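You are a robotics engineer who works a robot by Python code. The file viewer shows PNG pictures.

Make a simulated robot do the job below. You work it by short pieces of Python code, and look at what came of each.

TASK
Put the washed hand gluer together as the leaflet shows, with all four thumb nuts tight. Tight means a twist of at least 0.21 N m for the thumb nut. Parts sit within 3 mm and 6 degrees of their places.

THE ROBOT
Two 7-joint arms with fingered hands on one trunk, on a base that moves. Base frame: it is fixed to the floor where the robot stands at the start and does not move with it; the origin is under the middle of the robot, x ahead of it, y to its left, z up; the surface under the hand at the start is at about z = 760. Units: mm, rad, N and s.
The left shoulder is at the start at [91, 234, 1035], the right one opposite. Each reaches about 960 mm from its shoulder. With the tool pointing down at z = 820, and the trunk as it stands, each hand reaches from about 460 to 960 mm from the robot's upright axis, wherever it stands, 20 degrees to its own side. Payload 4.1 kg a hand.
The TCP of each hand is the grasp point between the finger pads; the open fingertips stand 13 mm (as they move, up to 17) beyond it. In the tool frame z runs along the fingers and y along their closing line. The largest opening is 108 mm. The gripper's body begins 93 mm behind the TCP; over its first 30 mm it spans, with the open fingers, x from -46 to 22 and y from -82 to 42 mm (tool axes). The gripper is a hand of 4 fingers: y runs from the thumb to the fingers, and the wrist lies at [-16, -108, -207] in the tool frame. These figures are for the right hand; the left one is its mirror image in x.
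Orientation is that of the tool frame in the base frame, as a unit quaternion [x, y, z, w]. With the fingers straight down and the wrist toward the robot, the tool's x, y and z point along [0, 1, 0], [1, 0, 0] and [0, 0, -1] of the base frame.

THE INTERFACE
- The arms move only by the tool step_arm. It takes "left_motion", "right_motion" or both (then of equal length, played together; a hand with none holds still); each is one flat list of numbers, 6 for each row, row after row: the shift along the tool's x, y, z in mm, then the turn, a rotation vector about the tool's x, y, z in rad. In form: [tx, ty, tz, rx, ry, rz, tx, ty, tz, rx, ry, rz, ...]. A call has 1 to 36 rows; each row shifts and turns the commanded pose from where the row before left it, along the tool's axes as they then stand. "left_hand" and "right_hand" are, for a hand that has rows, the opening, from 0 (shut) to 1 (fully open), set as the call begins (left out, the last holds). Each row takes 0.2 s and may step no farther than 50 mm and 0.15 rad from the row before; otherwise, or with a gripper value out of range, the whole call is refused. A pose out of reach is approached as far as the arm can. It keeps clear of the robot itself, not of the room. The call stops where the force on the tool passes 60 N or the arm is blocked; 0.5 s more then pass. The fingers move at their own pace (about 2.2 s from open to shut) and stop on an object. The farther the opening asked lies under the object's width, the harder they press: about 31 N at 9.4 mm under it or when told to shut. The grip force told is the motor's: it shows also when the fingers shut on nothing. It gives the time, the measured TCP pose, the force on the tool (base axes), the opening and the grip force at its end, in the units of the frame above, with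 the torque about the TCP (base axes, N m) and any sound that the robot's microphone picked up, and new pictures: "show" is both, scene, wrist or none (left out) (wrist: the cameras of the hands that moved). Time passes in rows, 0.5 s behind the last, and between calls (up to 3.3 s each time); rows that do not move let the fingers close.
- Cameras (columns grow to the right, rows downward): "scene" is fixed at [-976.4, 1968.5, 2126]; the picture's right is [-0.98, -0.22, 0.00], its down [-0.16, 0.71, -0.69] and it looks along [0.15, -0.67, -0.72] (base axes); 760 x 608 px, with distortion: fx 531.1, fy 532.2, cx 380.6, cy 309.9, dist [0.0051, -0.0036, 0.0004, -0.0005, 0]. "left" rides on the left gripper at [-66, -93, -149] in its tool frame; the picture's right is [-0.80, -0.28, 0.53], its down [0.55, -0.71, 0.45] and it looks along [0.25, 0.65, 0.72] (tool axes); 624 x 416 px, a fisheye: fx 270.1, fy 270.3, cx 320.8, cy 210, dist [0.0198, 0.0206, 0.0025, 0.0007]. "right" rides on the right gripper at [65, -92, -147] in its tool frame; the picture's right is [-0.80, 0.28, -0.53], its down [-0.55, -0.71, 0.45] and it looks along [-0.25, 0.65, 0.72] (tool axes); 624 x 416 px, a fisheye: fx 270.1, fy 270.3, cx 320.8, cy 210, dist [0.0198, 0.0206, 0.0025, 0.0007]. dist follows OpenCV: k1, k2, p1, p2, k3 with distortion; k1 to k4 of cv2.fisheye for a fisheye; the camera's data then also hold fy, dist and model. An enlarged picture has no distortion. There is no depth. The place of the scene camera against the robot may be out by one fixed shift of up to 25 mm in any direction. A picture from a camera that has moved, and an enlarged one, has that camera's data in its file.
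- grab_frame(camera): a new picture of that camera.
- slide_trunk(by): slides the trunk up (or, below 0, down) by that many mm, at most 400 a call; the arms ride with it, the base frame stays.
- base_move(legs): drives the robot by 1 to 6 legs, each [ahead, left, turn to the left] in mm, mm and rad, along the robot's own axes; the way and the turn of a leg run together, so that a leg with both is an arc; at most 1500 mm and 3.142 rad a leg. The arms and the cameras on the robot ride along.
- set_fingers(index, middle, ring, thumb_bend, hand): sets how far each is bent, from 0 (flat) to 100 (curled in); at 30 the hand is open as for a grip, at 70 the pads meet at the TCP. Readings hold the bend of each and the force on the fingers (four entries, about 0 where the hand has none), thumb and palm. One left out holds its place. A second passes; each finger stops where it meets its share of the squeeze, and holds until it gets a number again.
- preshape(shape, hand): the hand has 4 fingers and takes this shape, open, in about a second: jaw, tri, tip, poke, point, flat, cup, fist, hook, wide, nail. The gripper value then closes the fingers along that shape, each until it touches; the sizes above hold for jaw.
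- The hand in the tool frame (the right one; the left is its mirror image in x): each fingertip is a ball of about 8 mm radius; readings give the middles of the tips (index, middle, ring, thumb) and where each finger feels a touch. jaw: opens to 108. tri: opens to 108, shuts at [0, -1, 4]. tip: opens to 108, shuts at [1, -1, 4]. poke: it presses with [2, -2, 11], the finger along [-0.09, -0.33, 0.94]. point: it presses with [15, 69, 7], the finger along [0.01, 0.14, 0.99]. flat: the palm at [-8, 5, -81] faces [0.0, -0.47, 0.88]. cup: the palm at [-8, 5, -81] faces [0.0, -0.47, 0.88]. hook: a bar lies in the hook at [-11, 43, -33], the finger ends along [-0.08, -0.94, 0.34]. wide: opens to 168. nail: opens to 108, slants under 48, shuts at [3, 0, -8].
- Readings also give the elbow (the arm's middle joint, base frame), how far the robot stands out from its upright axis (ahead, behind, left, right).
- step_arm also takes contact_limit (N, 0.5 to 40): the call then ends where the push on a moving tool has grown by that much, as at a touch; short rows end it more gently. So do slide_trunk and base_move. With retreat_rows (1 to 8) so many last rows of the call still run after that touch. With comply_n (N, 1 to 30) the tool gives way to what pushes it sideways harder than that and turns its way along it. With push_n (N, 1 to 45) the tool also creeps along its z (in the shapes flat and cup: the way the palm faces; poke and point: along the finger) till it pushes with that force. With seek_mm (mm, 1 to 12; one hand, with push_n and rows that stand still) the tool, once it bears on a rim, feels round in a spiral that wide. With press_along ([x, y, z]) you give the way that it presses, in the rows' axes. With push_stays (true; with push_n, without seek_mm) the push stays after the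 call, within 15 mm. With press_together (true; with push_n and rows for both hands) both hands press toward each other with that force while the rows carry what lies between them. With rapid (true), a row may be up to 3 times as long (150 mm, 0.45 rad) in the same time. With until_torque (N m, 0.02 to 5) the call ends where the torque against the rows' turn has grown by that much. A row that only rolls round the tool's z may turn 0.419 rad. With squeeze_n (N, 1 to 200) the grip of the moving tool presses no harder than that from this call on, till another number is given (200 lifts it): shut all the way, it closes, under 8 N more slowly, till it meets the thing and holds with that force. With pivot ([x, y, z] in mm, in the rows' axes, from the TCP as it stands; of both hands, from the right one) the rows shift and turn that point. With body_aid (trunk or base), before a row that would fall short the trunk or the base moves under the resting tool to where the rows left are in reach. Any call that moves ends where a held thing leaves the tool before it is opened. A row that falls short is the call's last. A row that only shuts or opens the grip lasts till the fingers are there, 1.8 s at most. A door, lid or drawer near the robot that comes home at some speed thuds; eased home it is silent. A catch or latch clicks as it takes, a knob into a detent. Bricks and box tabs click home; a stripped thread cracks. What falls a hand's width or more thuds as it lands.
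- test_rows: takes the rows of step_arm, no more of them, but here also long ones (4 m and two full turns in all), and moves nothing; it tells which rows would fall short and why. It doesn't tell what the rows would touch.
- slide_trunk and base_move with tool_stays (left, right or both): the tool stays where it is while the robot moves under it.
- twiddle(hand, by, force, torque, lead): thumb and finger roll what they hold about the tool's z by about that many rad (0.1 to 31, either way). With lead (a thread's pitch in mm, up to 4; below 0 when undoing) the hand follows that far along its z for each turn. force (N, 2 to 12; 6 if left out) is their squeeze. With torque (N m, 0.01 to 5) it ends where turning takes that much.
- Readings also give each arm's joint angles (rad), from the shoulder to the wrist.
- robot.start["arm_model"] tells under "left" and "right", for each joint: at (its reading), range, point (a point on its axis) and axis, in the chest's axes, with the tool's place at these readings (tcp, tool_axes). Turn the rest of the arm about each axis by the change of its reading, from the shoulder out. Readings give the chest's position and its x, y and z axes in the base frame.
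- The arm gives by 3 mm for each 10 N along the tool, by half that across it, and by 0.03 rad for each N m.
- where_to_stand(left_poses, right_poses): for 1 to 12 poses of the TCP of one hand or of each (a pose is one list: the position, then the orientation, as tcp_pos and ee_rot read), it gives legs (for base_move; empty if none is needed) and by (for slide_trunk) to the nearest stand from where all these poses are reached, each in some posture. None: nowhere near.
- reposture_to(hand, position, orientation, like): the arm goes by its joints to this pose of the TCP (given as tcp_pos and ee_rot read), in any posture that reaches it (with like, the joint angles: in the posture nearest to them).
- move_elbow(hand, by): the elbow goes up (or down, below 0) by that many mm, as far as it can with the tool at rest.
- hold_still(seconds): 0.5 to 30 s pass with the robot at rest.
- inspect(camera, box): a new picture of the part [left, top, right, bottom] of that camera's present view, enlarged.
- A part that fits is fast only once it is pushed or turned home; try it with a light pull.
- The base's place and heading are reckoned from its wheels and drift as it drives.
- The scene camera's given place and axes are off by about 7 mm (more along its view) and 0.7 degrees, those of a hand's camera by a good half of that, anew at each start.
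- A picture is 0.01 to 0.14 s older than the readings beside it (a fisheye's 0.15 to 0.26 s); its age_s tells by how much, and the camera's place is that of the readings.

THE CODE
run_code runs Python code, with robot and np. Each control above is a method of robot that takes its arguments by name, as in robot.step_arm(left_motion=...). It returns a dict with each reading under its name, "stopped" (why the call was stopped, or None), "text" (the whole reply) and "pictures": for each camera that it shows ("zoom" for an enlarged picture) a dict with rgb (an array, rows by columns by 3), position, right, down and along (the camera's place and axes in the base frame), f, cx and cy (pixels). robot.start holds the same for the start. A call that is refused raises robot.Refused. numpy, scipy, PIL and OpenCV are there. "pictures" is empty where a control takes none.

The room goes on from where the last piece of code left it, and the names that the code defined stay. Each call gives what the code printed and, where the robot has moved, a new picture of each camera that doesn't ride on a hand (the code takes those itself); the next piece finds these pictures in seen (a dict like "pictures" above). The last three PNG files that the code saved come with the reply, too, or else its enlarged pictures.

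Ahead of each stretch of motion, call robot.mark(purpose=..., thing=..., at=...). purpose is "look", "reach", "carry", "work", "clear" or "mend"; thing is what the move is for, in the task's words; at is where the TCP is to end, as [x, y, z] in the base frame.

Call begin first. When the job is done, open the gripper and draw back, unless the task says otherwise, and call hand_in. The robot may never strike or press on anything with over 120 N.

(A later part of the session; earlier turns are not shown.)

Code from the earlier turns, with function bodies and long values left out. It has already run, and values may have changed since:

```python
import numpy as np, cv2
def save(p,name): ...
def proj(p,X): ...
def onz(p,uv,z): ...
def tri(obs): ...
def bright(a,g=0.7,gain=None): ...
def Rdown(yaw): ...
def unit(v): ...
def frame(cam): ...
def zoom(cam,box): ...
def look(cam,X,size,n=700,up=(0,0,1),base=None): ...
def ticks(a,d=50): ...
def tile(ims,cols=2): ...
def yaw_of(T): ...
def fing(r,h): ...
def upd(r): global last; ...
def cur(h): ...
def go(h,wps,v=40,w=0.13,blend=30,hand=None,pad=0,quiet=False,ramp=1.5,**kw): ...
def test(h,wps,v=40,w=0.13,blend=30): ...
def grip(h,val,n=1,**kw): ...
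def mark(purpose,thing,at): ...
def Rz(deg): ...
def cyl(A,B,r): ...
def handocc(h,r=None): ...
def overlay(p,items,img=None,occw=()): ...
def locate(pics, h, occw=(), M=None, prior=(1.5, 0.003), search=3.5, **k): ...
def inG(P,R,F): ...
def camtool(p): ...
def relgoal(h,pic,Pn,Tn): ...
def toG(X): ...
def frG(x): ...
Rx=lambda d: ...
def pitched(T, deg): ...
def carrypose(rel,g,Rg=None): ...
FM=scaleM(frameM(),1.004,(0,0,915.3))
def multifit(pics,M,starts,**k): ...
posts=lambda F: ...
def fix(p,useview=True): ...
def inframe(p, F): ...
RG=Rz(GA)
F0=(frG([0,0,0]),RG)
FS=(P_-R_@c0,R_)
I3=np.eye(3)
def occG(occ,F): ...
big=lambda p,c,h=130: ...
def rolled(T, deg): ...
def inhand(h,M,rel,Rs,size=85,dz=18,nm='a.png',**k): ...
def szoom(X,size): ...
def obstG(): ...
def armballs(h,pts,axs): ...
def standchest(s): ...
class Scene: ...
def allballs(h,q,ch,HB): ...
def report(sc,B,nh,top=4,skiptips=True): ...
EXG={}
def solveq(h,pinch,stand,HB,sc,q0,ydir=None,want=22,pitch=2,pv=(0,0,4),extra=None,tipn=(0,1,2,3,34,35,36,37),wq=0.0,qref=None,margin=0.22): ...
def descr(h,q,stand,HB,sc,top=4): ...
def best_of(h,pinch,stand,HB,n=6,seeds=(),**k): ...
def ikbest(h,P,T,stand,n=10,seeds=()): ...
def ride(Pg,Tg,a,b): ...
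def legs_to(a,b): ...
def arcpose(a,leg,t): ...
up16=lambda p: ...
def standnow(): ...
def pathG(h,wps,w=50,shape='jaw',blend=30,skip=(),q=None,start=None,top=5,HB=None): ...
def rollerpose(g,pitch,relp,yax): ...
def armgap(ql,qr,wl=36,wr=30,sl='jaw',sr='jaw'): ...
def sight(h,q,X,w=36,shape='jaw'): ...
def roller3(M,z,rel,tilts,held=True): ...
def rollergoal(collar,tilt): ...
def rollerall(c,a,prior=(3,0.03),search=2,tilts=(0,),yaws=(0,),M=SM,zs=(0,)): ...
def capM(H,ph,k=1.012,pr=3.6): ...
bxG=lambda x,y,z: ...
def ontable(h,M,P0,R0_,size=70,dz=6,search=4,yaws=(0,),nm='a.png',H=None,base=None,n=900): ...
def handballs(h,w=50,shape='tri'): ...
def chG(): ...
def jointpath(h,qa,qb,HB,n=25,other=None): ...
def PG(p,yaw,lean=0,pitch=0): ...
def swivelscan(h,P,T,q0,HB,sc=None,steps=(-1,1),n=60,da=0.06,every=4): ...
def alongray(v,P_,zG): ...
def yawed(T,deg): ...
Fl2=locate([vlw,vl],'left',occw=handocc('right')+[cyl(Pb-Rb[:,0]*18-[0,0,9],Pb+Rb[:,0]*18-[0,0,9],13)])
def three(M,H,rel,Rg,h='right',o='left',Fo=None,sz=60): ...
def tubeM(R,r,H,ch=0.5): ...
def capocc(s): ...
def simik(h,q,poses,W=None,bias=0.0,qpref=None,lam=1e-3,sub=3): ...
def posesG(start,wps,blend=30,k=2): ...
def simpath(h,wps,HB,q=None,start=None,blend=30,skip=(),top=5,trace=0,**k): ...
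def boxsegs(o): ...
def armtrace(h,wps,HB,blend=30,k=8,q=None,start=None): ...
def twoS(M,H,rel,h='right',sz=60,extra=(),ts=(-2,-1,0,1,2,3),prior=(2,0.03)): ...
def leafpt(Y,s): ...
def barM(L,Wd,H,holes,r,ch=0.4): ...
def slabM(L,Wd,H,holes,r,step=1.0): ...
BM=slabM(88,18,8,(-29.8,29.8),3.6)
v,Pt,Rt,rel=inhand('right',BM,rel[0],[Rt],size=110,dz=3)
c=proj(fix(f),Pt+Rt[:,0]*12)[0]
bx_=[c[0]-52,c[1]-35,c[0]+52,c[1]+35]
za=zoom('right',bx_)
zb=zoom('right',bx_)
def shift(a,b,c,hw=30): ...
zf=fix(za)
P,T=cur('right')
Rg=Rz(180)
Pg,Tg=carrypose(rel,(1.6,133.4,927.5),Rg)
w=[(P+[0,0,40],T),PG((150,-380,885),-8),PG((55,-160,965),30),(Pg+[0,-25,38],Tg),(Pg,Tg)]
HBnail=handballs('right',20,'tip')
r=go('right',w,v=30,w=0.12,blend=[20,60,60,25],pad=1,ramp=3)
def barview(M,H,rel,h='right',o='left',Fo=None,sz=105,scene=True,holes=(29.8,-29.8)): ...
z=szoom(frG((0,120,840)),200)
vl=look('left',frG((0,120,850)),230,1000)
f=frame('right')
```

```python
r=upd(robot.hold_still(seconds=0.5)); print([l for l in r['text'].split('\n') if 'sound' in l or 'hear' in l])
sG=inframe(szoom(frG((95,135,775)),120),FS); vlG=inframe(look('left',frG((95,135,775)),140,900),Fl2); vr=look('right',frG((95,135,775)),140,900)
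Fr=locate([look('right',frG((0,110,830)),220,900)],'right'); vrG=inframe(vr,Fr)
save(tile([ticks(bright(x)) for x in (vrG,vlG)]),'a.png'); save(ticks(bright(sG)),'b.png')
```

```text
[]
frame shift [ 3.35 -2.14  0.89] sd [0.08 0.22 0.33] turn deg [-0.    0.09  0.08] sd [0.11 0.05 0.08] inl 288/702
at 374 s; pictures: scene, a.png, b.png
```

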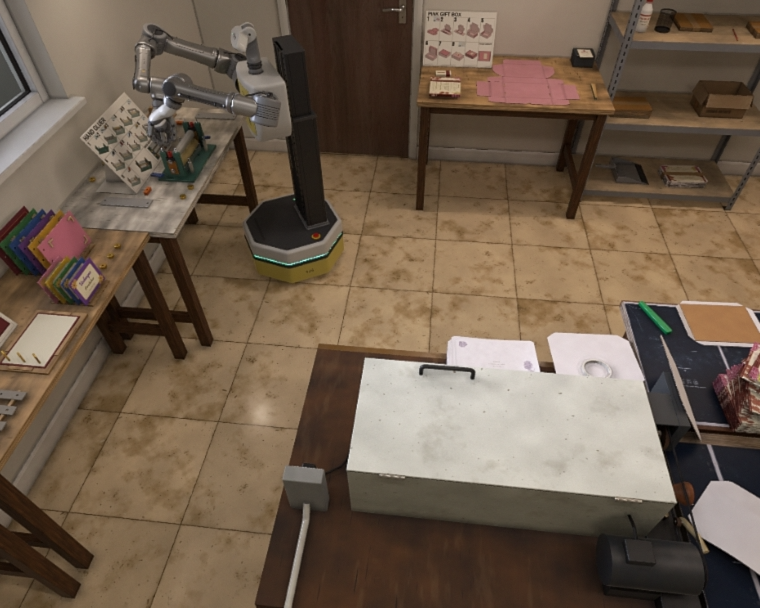

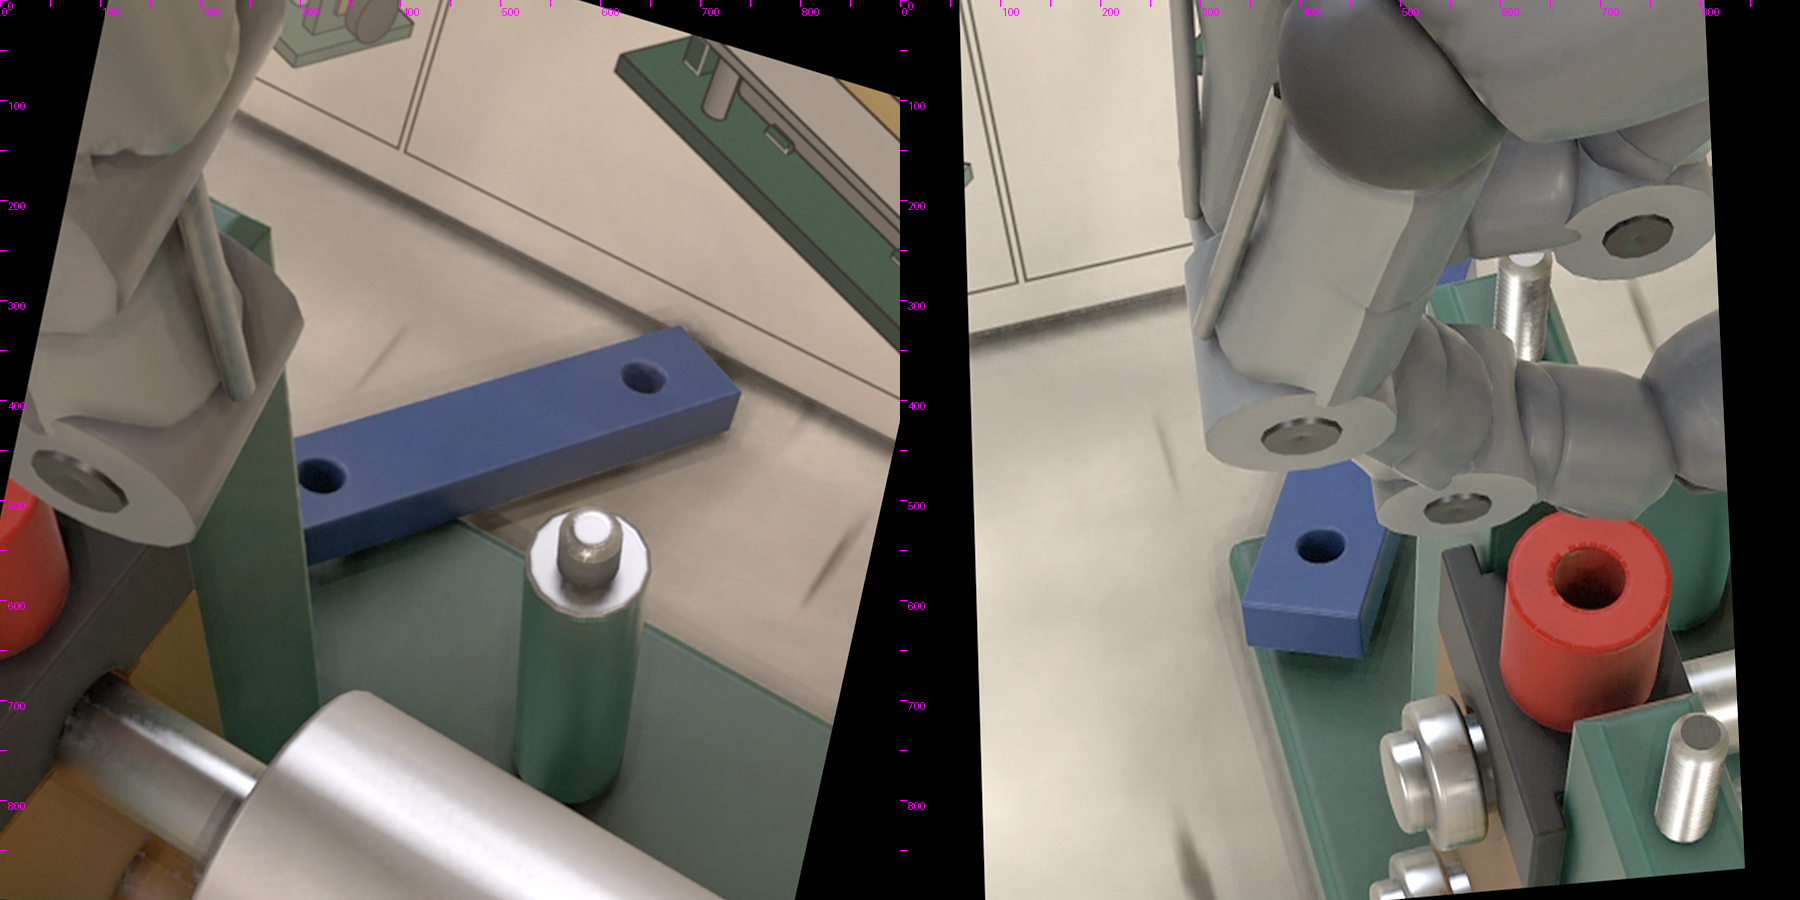

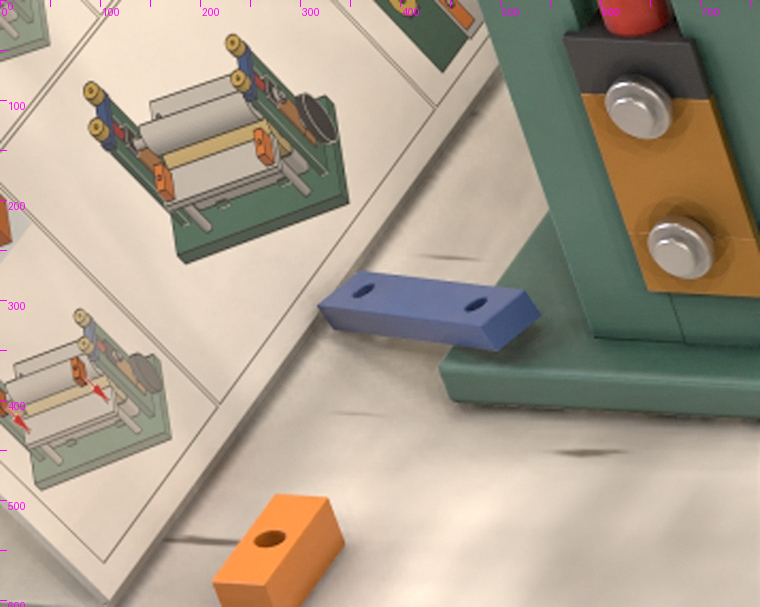

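```python
h1,e1=tri([(vrG,(322,476)),(vlG,(421,546)),(sG,(476,304))]); h2,e2=tri([(vrG,(644,376)),(sG,(363,290))]); print(h1,e1,h2,e2,np.linalg.norm(h2-h1))
ax=unit(h2-h1); ay=unit(np.cross([0,0,1],ax)); R_=np.stack([ax,ay,np.cross(ax,ay)],1)
oc=occG(handocc('right'),F0)+posts((np.zeros(3),I3))
pb,rb=multifit([vrG,vlG,sG],BM,[((h1+h2)/2,R_@Rx(a)) for a in (-10,-5,0,5,10)],prior=(2,0.08),search=0,occw=oc); print(pb,np.round(rb,3))
save(tile([overlay(x,[(BM,pb,rb)]) for x in (vrG,vlG)]),'a.png'); save(overlay(sG,[(BM,pb,rb),(FM,np.zeros(3),I3)]),'b.png')
print([ (o[0],np.round(o[1],1),np.round(o[2],1)) for o in FM['occ']])
```

```text
[ 72.32 147.04 784.59] [0.5235708334032279, 0.5959823990151295, 0.3188462110572646] [123.33 120.17 768.91] [0.2586438951815784, 0.2586438951814002] 59.75138320797648
best inliers 383/737
[ 97.82 133.73 776.4 ] [[ 0.85  0.44  0.29]
 [-0.46  0.89 -0.02]
 [-0.26 -0.12  0.96]]
[('b', array([ 15.1, 127.8, 770.4]), array([ 43. , 141.7, 892.4])), ('b', array([ 17.1, 129.8, 891.9]), array([ 41. , 139.7, 895.2])), ('c', array([ 29.8, 134.8, 895.9]), array([ 29.8, 134.8, 913.5])), ('c', array([ 58.8,  95.8, 772.4]), array([ 58.8,  95.8, 828.2])), ('c', array([ 58.8,  95.8, 828.7]), array([ 58.8,  95.8, 835.4])), ('b', array([  15.1, -141.7,  770.4]), array([  43. , -127.8,  892.4])), ('b', array([  17.1, -139.7,  891.9]), array([  41. , -129.8,  895.2])), ('c', array([  29.8, -134.8,  895.9]), array([  29.8, -134.8,  913.5])), ('c', array([ 58.8, -95.8, 772.4]), array([ 58.8, -95.8, 828.2])), ('c', array([ 58.8, -95.8, 828.7]), array([ 58.8, -95.8, 835.4])), ('b', array([-43. , 127.8, 770.4]), array([-15.1, 141.7, 892.4])), ('b', array([-41. , 129.8, 891.9]), array([-17.1, 139.7, 895.2])), ('c', array([-29.8, 134.8, 895.9]), array([-29.8, 134.8, 913.5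])), ('c', array([-58.8,  95.8, 772.4]), array([-58.8,  95.8, 828.2])), ('c', array([-58.8,  95.8, 828.7]), array([-58.8,  95.8, 847.4])), ('b', array([ -43. , -141.7,  770.4]), array([ -15.1, -127.8,  892.4])), ('b', array([ -41. , -139.7,  891.9]), array([ -17.1, -129.8,  895.2])), ('c', array([ -29.8, -134.8,  895.9]), array([ -29.8, -134.8,  913.5])), ('c', array([-58.8, -95.8, 772.4]), array([-58.8, -95.8, 828.2])), ('c', array([-58.8, -95.8, 828.7]), array([-58.8, -95.8, 847.4])), ('b', array([-15.1, 127.8, 770.4]), array([ 15.1, 141.7, 791.1])), ('b', array([ -15.1, -141.7,  770.4]), array([  15.1, -127.8,  791.1]))]
at 374 s; pictures: a.png, b.png
```

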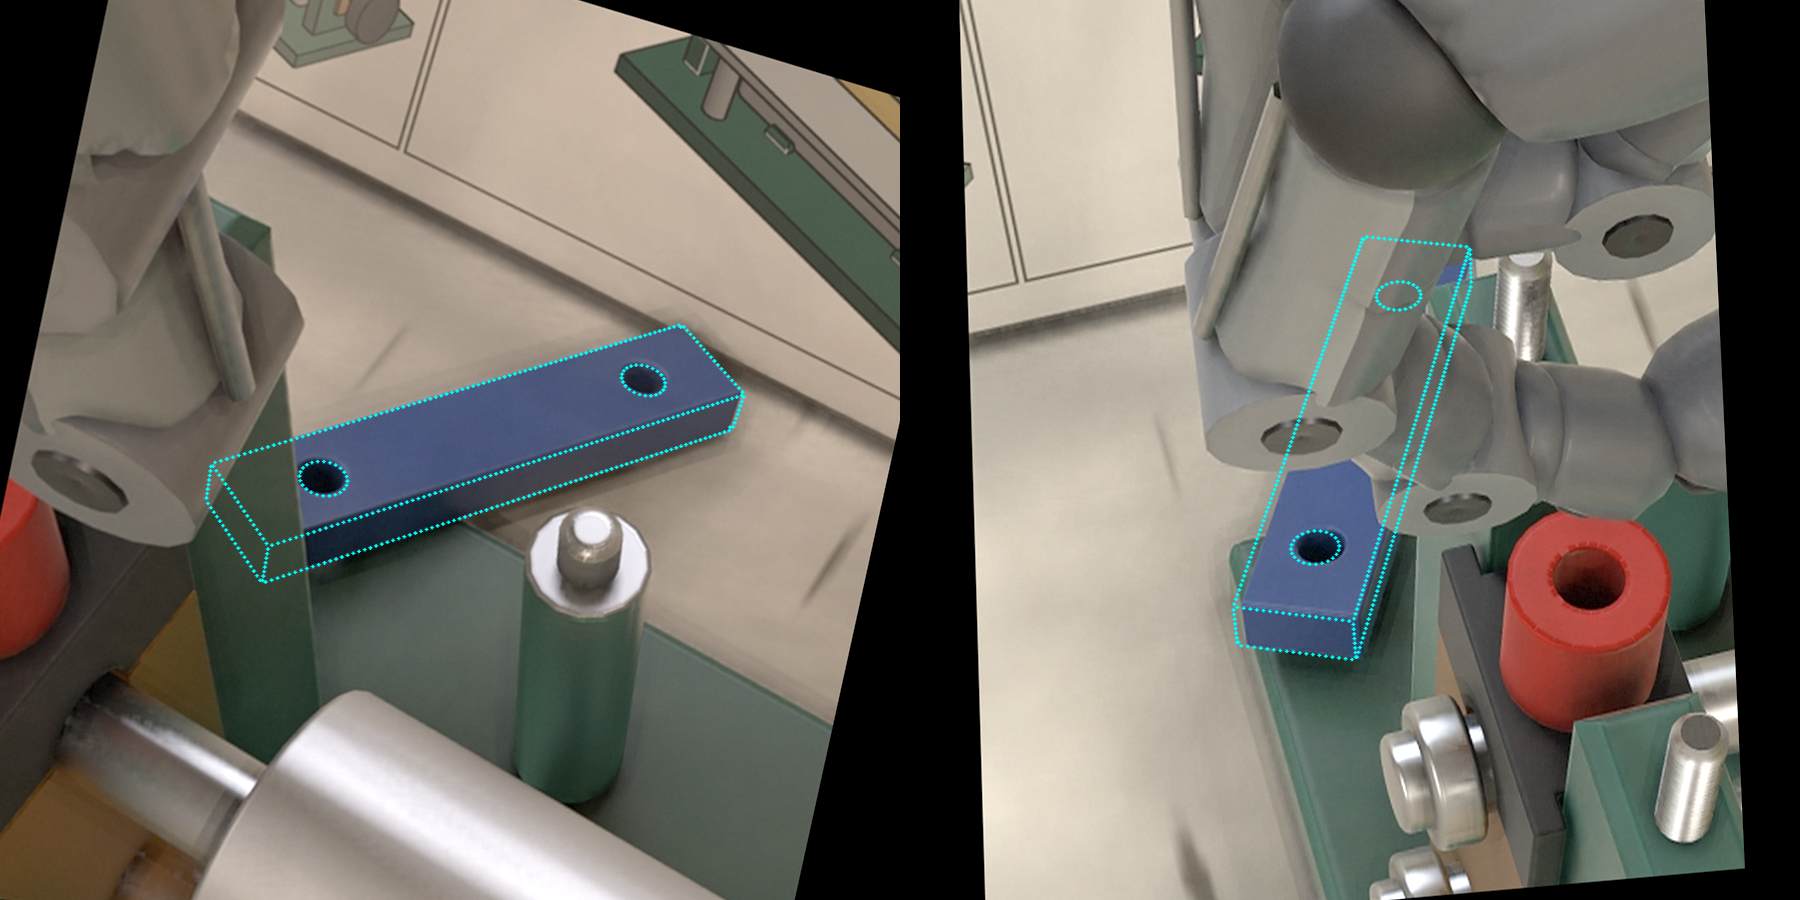

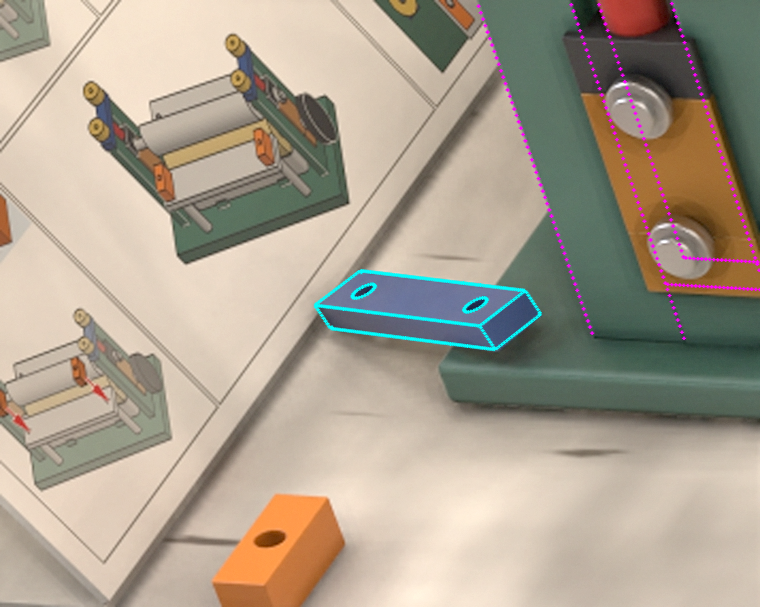

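```python
print([np.round(onz(vrG,uv,770.6),1) for uv in ((470,523),(660,632),(825,722))])
EXG['orangeL']=(toG([488,224,769]),Rz(88),np.array([22,8,7.5])); print(toG([488,224,769]))
o_=obstG(); 
sc=Scene(); jb=sc.n.index('base'); sc.c[jb]=[0,0,763.7]; sc.h[jb]=[84.5,157,6.7]
res=[]
for h in ('left','right'):
    HB_=handballs(h,29,'tri'); HB_[:,3]=np.where(HB_[:,3]==8.5,8.0,HB_[:,3])
    for s in (4,7,10,13):
        for dl in (0,5,10,15):
            for pt in (0,5):
                T_=pitched(rolled(np.stack([-rb[:,0],rb[:,1],-rb[:,2]],1),dl),pt); pin=pb+rb@[s,0,-3.5]; P_=pin-T_@[0,0,3.7]
                B=HB_.copy(); B[:,:3]=P_+HB_[:,:3]@T_.T; rep=report(sc,B,len(B),4); res.append((rep[0][0],h,s,dl,pt,rep))
for h in ('left','right'):
    for x in sorted([x for x in res if x[1]==h],key=lambda t:-t[0])[:7]: print(x[1:])
```

```text
[array([ 84.5, 128.8, 770.6]), array([ 83.8,  94.7, 770.6]), array([ 83.9,  66.9, 770.6])]
[ 95.86 252.27 764.47]
('left', 13, 15, 5, [(2.5, 'base', 32), (2.6, 'table', 0), (5.5, 'pin+1+1', 38), (7.4, 'foot', 0)])
('left', 13, 10, 5, [(1.8, 'table', 0), (2.4, 'base', 32), (7.0, 'foot', 0), (8.2, 'leaflet', 0)])
('left', 13, 5, 5, [(1.0, 'table', 0), (2.2, 'base', 32), (6.7, 'foot', 0), (7.3, 'leaflet', 3)])
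('left', 13, 15, 0, [(0.6, 'table', 0), (2.7, 'base', 32), (6.6, 'foot', 0), (7.3, 'pin+1+1', 38)])
('left', 10, 10, 0, [(0.4, 'base', 32), (0.7, 'table', 0), (8.0, 'pin+1+1', 38), (9.1, 'foot', 0)])
('left', 10, 15, 0, [(0.3, 'base', 32), (1.4, 'table', 0), (4.7, 'pin+1+1', 38), (9.2, 'foot', 0)])
('left', 13, 0, 5, [(0.2, 'table', 0), (2.1, 'base', 32), (5.6, 'leaflet', 3), (6.5, 'foot', 0)])
('right', 10, 15, 5, [(3.0, 'pin+1+1', 38), (3.4, 'table', 10), (3.6, 'base', 32), (9.2, 'foot', 10)])
('right', 13, 15, 5, [(2.6, 'table', 10), (5.5, 'pin+1+1', 38), (6.1, 'base', 32), (6.6, 'foot', 10)])
('right', 10, 10, 5, [(2.5, 'table', 10), (3.4, 'base', 32), (5.9, 'pin+1+1', 38), (6.0, 'leaflet', 23)])
('right', 13, 10, 5, [(1.7, 'table', 10), (3.3, 'leaflet', 23), (5.9, 'base', 32), (6.2, 'foot', 10)])
('right', 10, 5, 5, [(1.6, 'table', 10), (2.2, 'leaflet', 23), (3.2, 'base', 32), (8.5, 'foot', 10)])
('right', 7, 15, 0, [(1.5, 'base', 32), (2.2, 'pin+1+1', 38), (2.2, 'table', 10), (9.8, 'leaflet', 23)])
('right', 7, 10, 0, [(1.4, 'table', 10), (1.5, 'base', 32), (5.4, 'pin+1+1', 38), (6.1, 'leaflet', 23)])
at 374 s; pictures: none, as the robot has not moved
```

```python
def bargrip(pb,rb,s=11,dl=11,pt=3,dep=4.5):
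    T_=pitched(rolled(np.stack([-rb[:,0],rb[:,1],-rb[:,2]],1),dl),pt); return pb+rb@[s,0,-dep]-T_@[0,0,3.7],T_
Pg_,Tg_=bargrip(pb,rb); print(Pg_,yaw_of(Tg_),Tg_[:,2])
off=np.array([1.8,-1.6,0])
Tw=RG@Tg_; P,T=cur('right')
w=[(frG((55,128,945)),RG@rolled(Rdown(78),0)),(frG(Pg_+off+[3,0,130]),Tw),(frG(Pg_+off+[2,0,24]),Tw)]
simpath('right',w,handballs('right',30,'tri'),blend=30,top=6)
simpath('right',w[:2],handballs('right',90,'tri'),blend=30,top=4)
test('right',w)
```

```text
[106.23 128.87 772.87] 63.327787370451716 [-0.1  -0.02 -0.99]
clear [(10.1, 'stud+1+1', 10, [13, 130, 931]), (10.4, 'pin+1+1', 38, [110, 127, 797]), (13.1, 'leaflet', 23, [110, 127, 797]), (15.8, 'stud-1+1', 0, [-1, 130, 927]), (17.9, 'base', 32, [110, 127, 797]), (21.5, 'post-1+1', 0, [-1, 130, 927])] margin 0.30 err 0.0 [ 1.86  0.55 -1.82  1.48 -1.56  0.65 -2.29]
clear [(36.0, 'stud+1+1', 27, [-1, 130, 927]), (39.9, 'steel', 32, [-1, 130, 927]), (40.9, 'stud-1+1', 0, [-1, 130, 927]), (41.7, 'post+1+1', 10, [-1, 130, 927])] margin 0.30 err 0.0 [ 1.96  0.63 -1.72  1.47 -1.38  0.79 -2.44]
every row is in reach
right fingertips at the last pose, as now bent (base frame): [[516.0, 109.0, 808.0], [529.0, 97.0, 855.0], [545.0, 88.0, 862.0], [512.0, 97.0, 810.0]]
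at 374 s; pictures: scene
```

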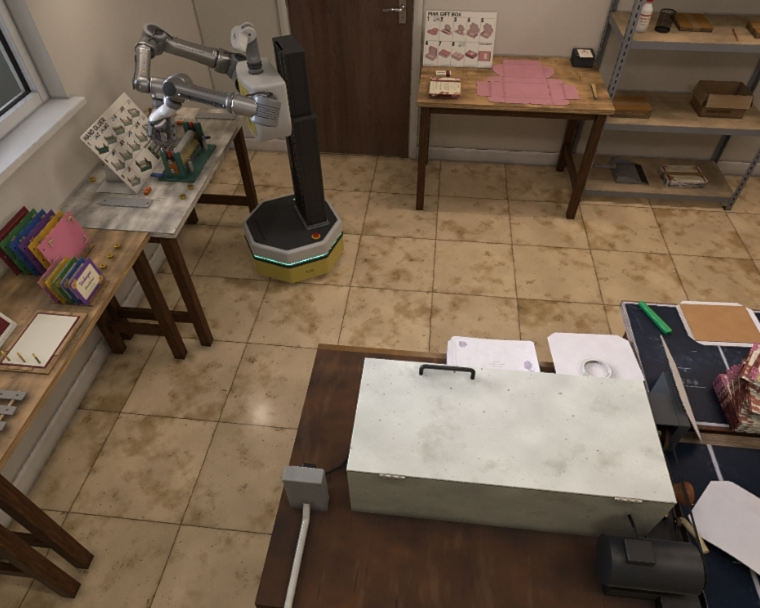

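```python
mark('mend','blue bar',frG(Pg_))
r=upd(robot.preshape(shape='tri',hand='right'))
r=go('right',w,v=22,blend=30,hand=30/108,pad=1,ramp=2); fing(r,'right')
def fitbar(pb,rb,h='right',o='left',Fo=None,M=None,sz=110,F=None):
    M=M or BM; vb=look(h,frG(pb),sz,1000)
    if F is None: F=locate([look(h,frG((30,120,840)),200,900)],h)
    vbG=inframe(vb,F); pics=[vbG,inframe(szoom(frG(pb),120),FS)]; oc=occG(handocc(h),F0)+posts((np.zeros(3),I3))
    Pc,Tc=camtool(vb); Pq,Rq=multifit([vb],M,[(F[0]+F[1]@pb,F[1]@rb)],prior=(2,0.02),search=3,depth=1,occw=handocc(h)+posts(F0))
    print('hand view in G',np.round(inG(Pq,Rq,F)[0]-pb,2),'in tool',np.round(Tc.T@(Pq-Pc),2))
    save(tile([overlay(vb,[(M,Pq,Rq)],occw=handocc(h)),cv2.resize(np.asarray(big(overlay(pics[1],[(M,pb,rb)],occw=oc),np.clip(proj(pics[1],pb)[0],200,[560,407]),200)),(1000,1000))]),'a.png')
    return vb,Pq,Rq,F
vb,Pq,Rq,F=fitbar(pb,rb)
```

```text
t 378.1 right P [515.8 102.5 801.8] yaw 69.16 z-axis [-0.093, -0.029, -0.995] w 30.6 grip 0.1 F [-0.2, 0.1, -0.2] M [0.02, 0.0, -0.02] | stopped: None
   > right joints allow a turn about the tool's z of: [2.443, -0.349]
   rows 14 err [0.35 1.28 0.4 ] [ 3.4 -1.8 -5.2]
   tips [[8.8, 23.1, 4.4], [-9.0, 23.1, 3.3], [-27.0, -6.0, -60.3], [-1.4, -22.9, 3.2]] ff [0.0, 0.0, 0.0, 0.0, 0.0, 0.0] bend [59.0, 59.0, 95.0, 58.0] q [1.869, 0.55, -1.824, 1.496, -1.571, 0.651, -2.265]
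frame shift [ 1.97 -1.13 -0.3 ] sd [0.08 0.12 0.15] turn deg [-0.11  0.07  0.05] sd [0.06 0.06 0.05] inl 343/746
best inliers 221/248
hand view in G [ 0.03 -0.13  0.55] in tool [ 9.31  0.07 21.68]
at 378 s; pictures: scene, a.png
```

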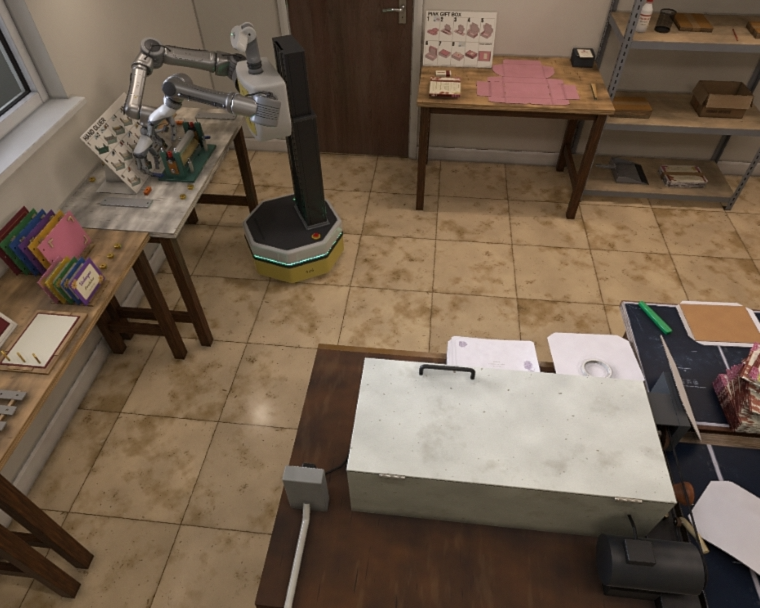

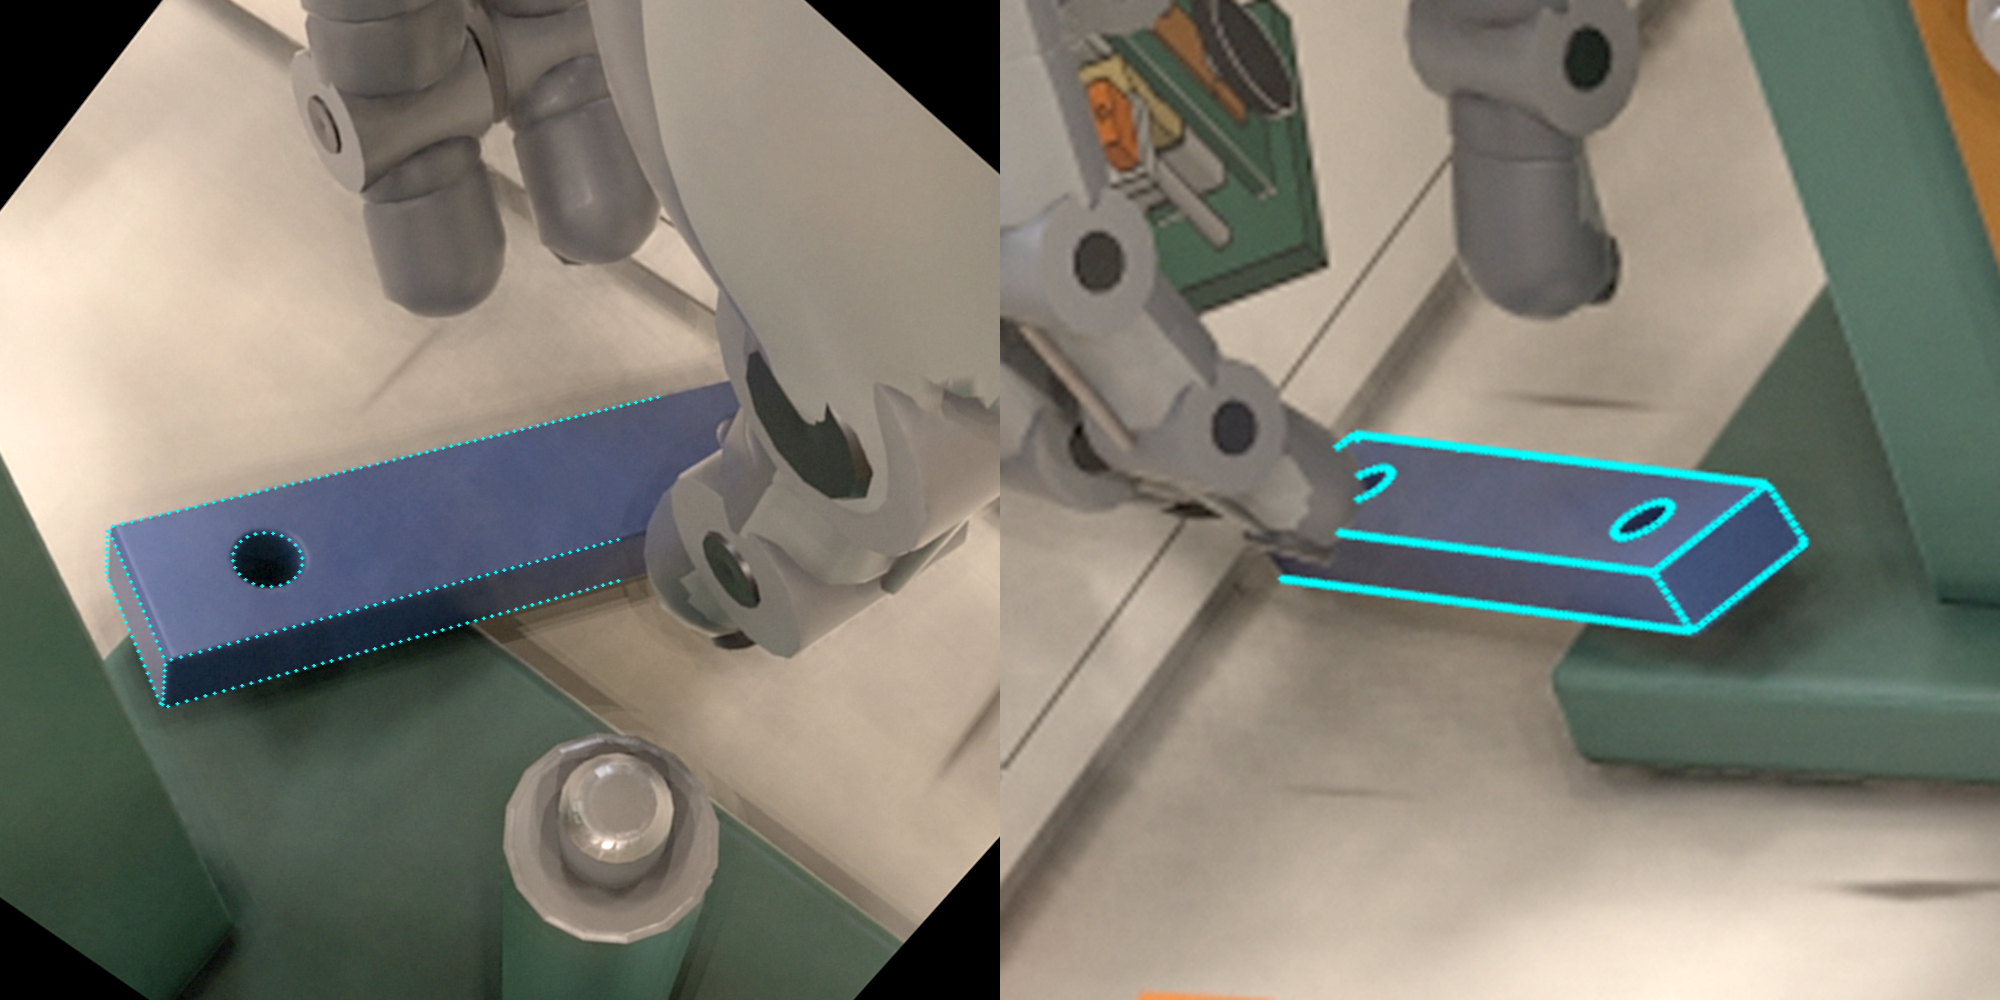

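```python
Pw,Tw=bargrip(F[0]+F[1]@pb,F[1]@rb,s=9,dl=10,pt=2,dep=4.5)
g=relgoal('right',vb,Pw,Tw)
r=go('right',[g],v=5,contact_limit=3,pad=1); fing(r,'right')
vb,Pq,Rq,F=fitbar(pb,rb)
Pc,Tc=camtool(vb)
for i in (0,1,3): print('tip in bar frame',np.round(Rq.T@(Pc+Tc@np.array(r['right_fingertips'][i])-Pq),1))
```

```text
t 379.9 right P [511.5 101.9 775.1] yaw 69.60 z-axis [-0.122, -0.045, -0.992] w 30.6 grip 0.0 F [0.0, -0.1, 0.2] M [-0.03, -0.02, 0.01] | stopped: None
   > right joints allow a turn about the tool's z of: [2.443, -0.349]
   rows 8 err [-0.77 -0.3  -2.25] [-1.8  4.5  2.9]
   tips [[8.8, 23.1, 4.4], [-9.0, 23.1, 3.3], [-27.0, -6.0, -60.3], [-1.4, -22.9, 3.2]] ff [0.1, 0.2, 0.0, 0.0, 0.0, 0.1] bend [59.0, 59.0, 95.0, 58.0] q [1.822, 0.527, -1.827, 1.477, -1.574, 0.632, -2.274]
frame shift [ 3.06 -1.24 -1.68] sd [0.09 0.17 0.14] turn deg [-0.31  0.47 -0.03] sd [0.07 0.06 0.06] inl 267/700
best inliers 207/242
hand view in G [ 0.12 -0.3   0.5 ] in tool [ 8.58  0.24 -2.85]
tip in bar frame [ 0.7 23.4 -5.3]
tip in bar frame [18.  23.3 -1.2]
tip in bar frame [ 11.2 -22.6  -6.1]
at 380 s; pictures: scene, a.png
```

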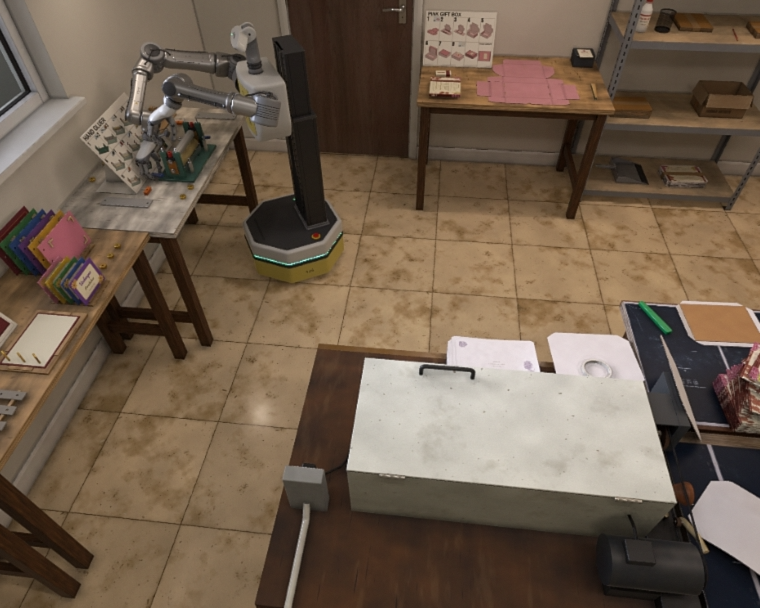

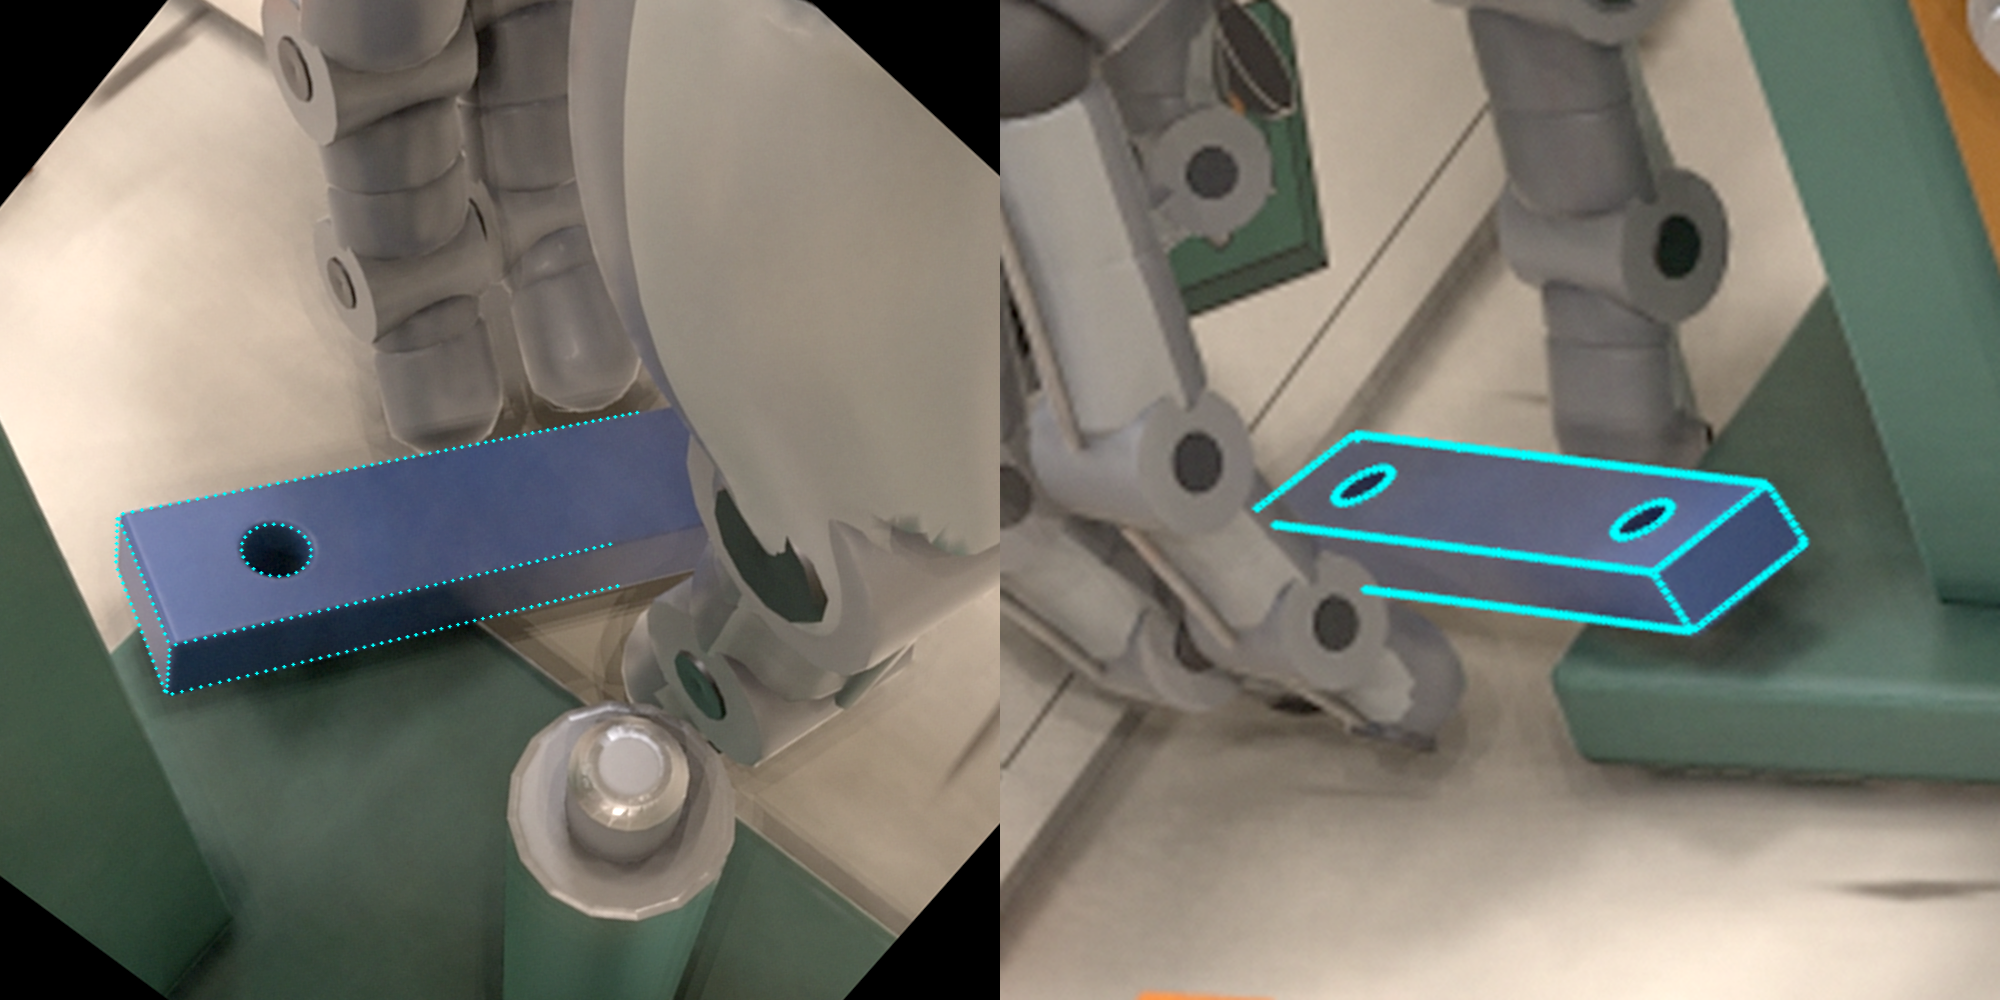

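```python
r=grip('right',0.02,n=7,squeeze_n=15); print(r.get('right_touch'))
Pc,Tc=camtool(vb)
v,Pt,Rt,rel=inhand('right',BM,Tc.T@(Pq-Pc),[Rq],size=110,dz=3)
for i in (0,1,3): print('tip in bar frame',np.round(rel[1].T@(np.array(r['right_fingertips'][i])-rel[0]),1),'touch',np.round(rel[1].T@(np.array(r['right_touch'][i])-rel[0]),1))
```

```text
t 382.8 right P [511.6 101.8 775.1] yaw 69.60 z-axis [-0.122, -0.045, -0.992] w 14.2 grip 15.1 F [0.8, 1.0, -0.9] M [-0.03, -0.02, -0.01] | stopped: None
   > right joints allow a turn about the tool's z of: [2.443, -0.349]
   tips [[10.4, 11.6, 4.4], [-8.5, 12.7, 3.9], [-26.9, -4.4, -71.6], [0.6, -16.2, 2.4]] ff [7.7, 6.2, 0.1, 0.1, 13.4, 0.1] bend [67.0, 67.0, 100.0, 63.0] q [1.822, 0.529, -1.827, 1.477, -1.574, 0.632, -2.274]
[[10.8, 6.4, 3.4], [-8.5, 8.6, 3.4], None, [-0.1, -11.5, 3.2]]
best inliers 210/228
in tool [ 8.06 -1.73 -5.05] rot vs first [-0.67 -1.16  1.36]
tip in bar frame [-0.7 14.2 -8.4] touch [-1.3  8.9 -8. ]
tip in bar frame [17.9 14.7 -5. ] touch [17.8 10.6 -4.9]
tip in bar frame [  8.3 -13.9  -7.5] touch [ 9.2 -9.2 -7.8]
at 383 s; pictures: scene, a.png
```

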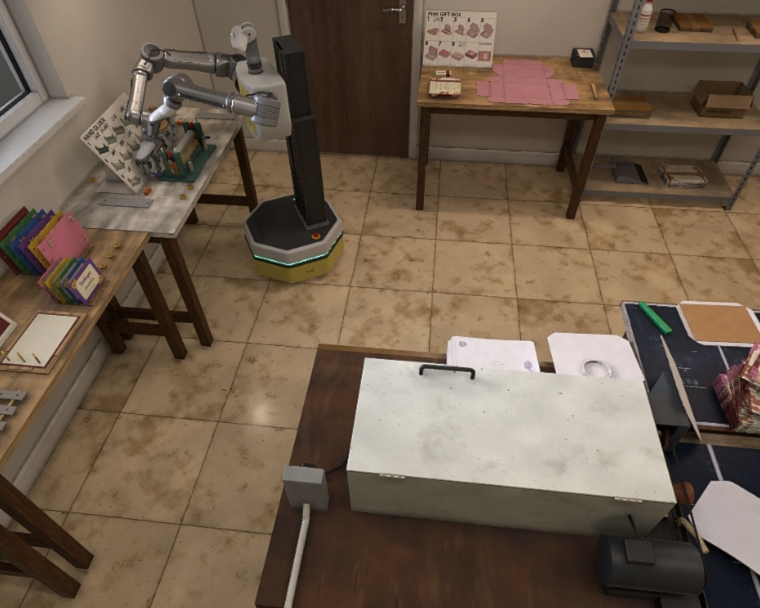

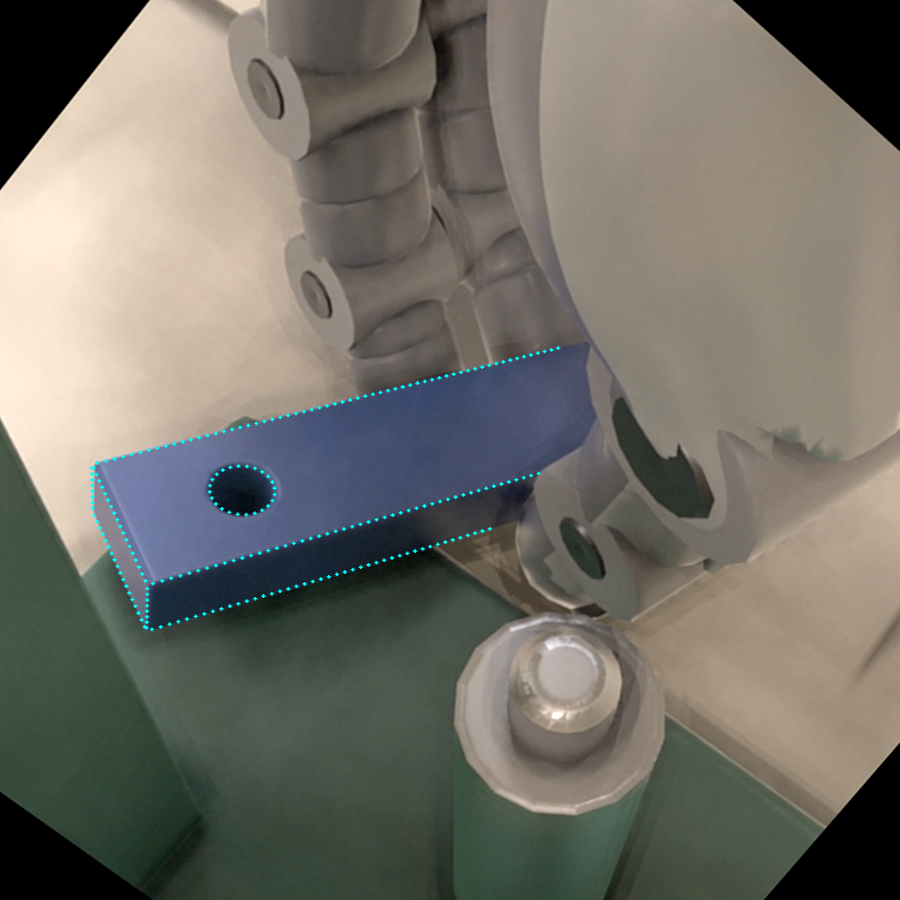

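```python
P,T=cur('right')
r=go('right',[(P+RG@[2,0,28],T)],v=9,ramp=1.5,pad=1,squeeze_n=12); fing(r,'right'); print(r.get('right_touch'))
v,Pt,Rt,rel=inhand('right',BM,rel[0],[Rt],size=110,dz=3)
for i in (0,1,3): print('tip in bar frame',np.round(rel[1].T@(np.array(r['right_fingertips'][i])-rel[0]),1))
z=szoom(Pt,100); save(big(bright(z),(380,300),160),'b.png')
```

```text
t 384.5 right P [512.6 101.9 801.4] yaw 69.60 z-axis [-0.122, -0.045, -0.992] w 12.7 grip 12.5 F [0.0, -0.3, -1.1] M [-0.01, -0.04, -0.01] | stopped: None
   > right joints allow a turn about the tool's z of: [2.443, -0.349]
   rows 6 err [-0.99 -0.12 -1.7 ] [0. 0. 0.]
   tips [[10.4, 12.0, 5.7], [-8.5, 12.7, 3.9], [-26.9, -4.4, -71.6], [-0.2, -16.4, 3.4]] ff [6.0, 5.5, 0.0, 0.0, 11.3, 0.0] bend [66.0, 66.0, 100.0, 63.0] q [1.847, 0.557, -1.799, 1.482, -1.529, 0.668, -2.316]
[[9.9, 7.0, 4.2], [-8.8, 7.3, 4.4], None, [-0.5, -11.1, 2.9]]
best inliers 210/235
in tool [ 8.36 -2.38 -4.61] rot vs first [ 0.02 -2.01 -0.07]
tip in bar frame [-0.6 15.3 -9.1]
tip in bar frame [18.  15.3 -5.1]
tip in bar frame [  9.2 -13.5  -8.2]
at 384 s; pictures: scene, a.png, b.png
```

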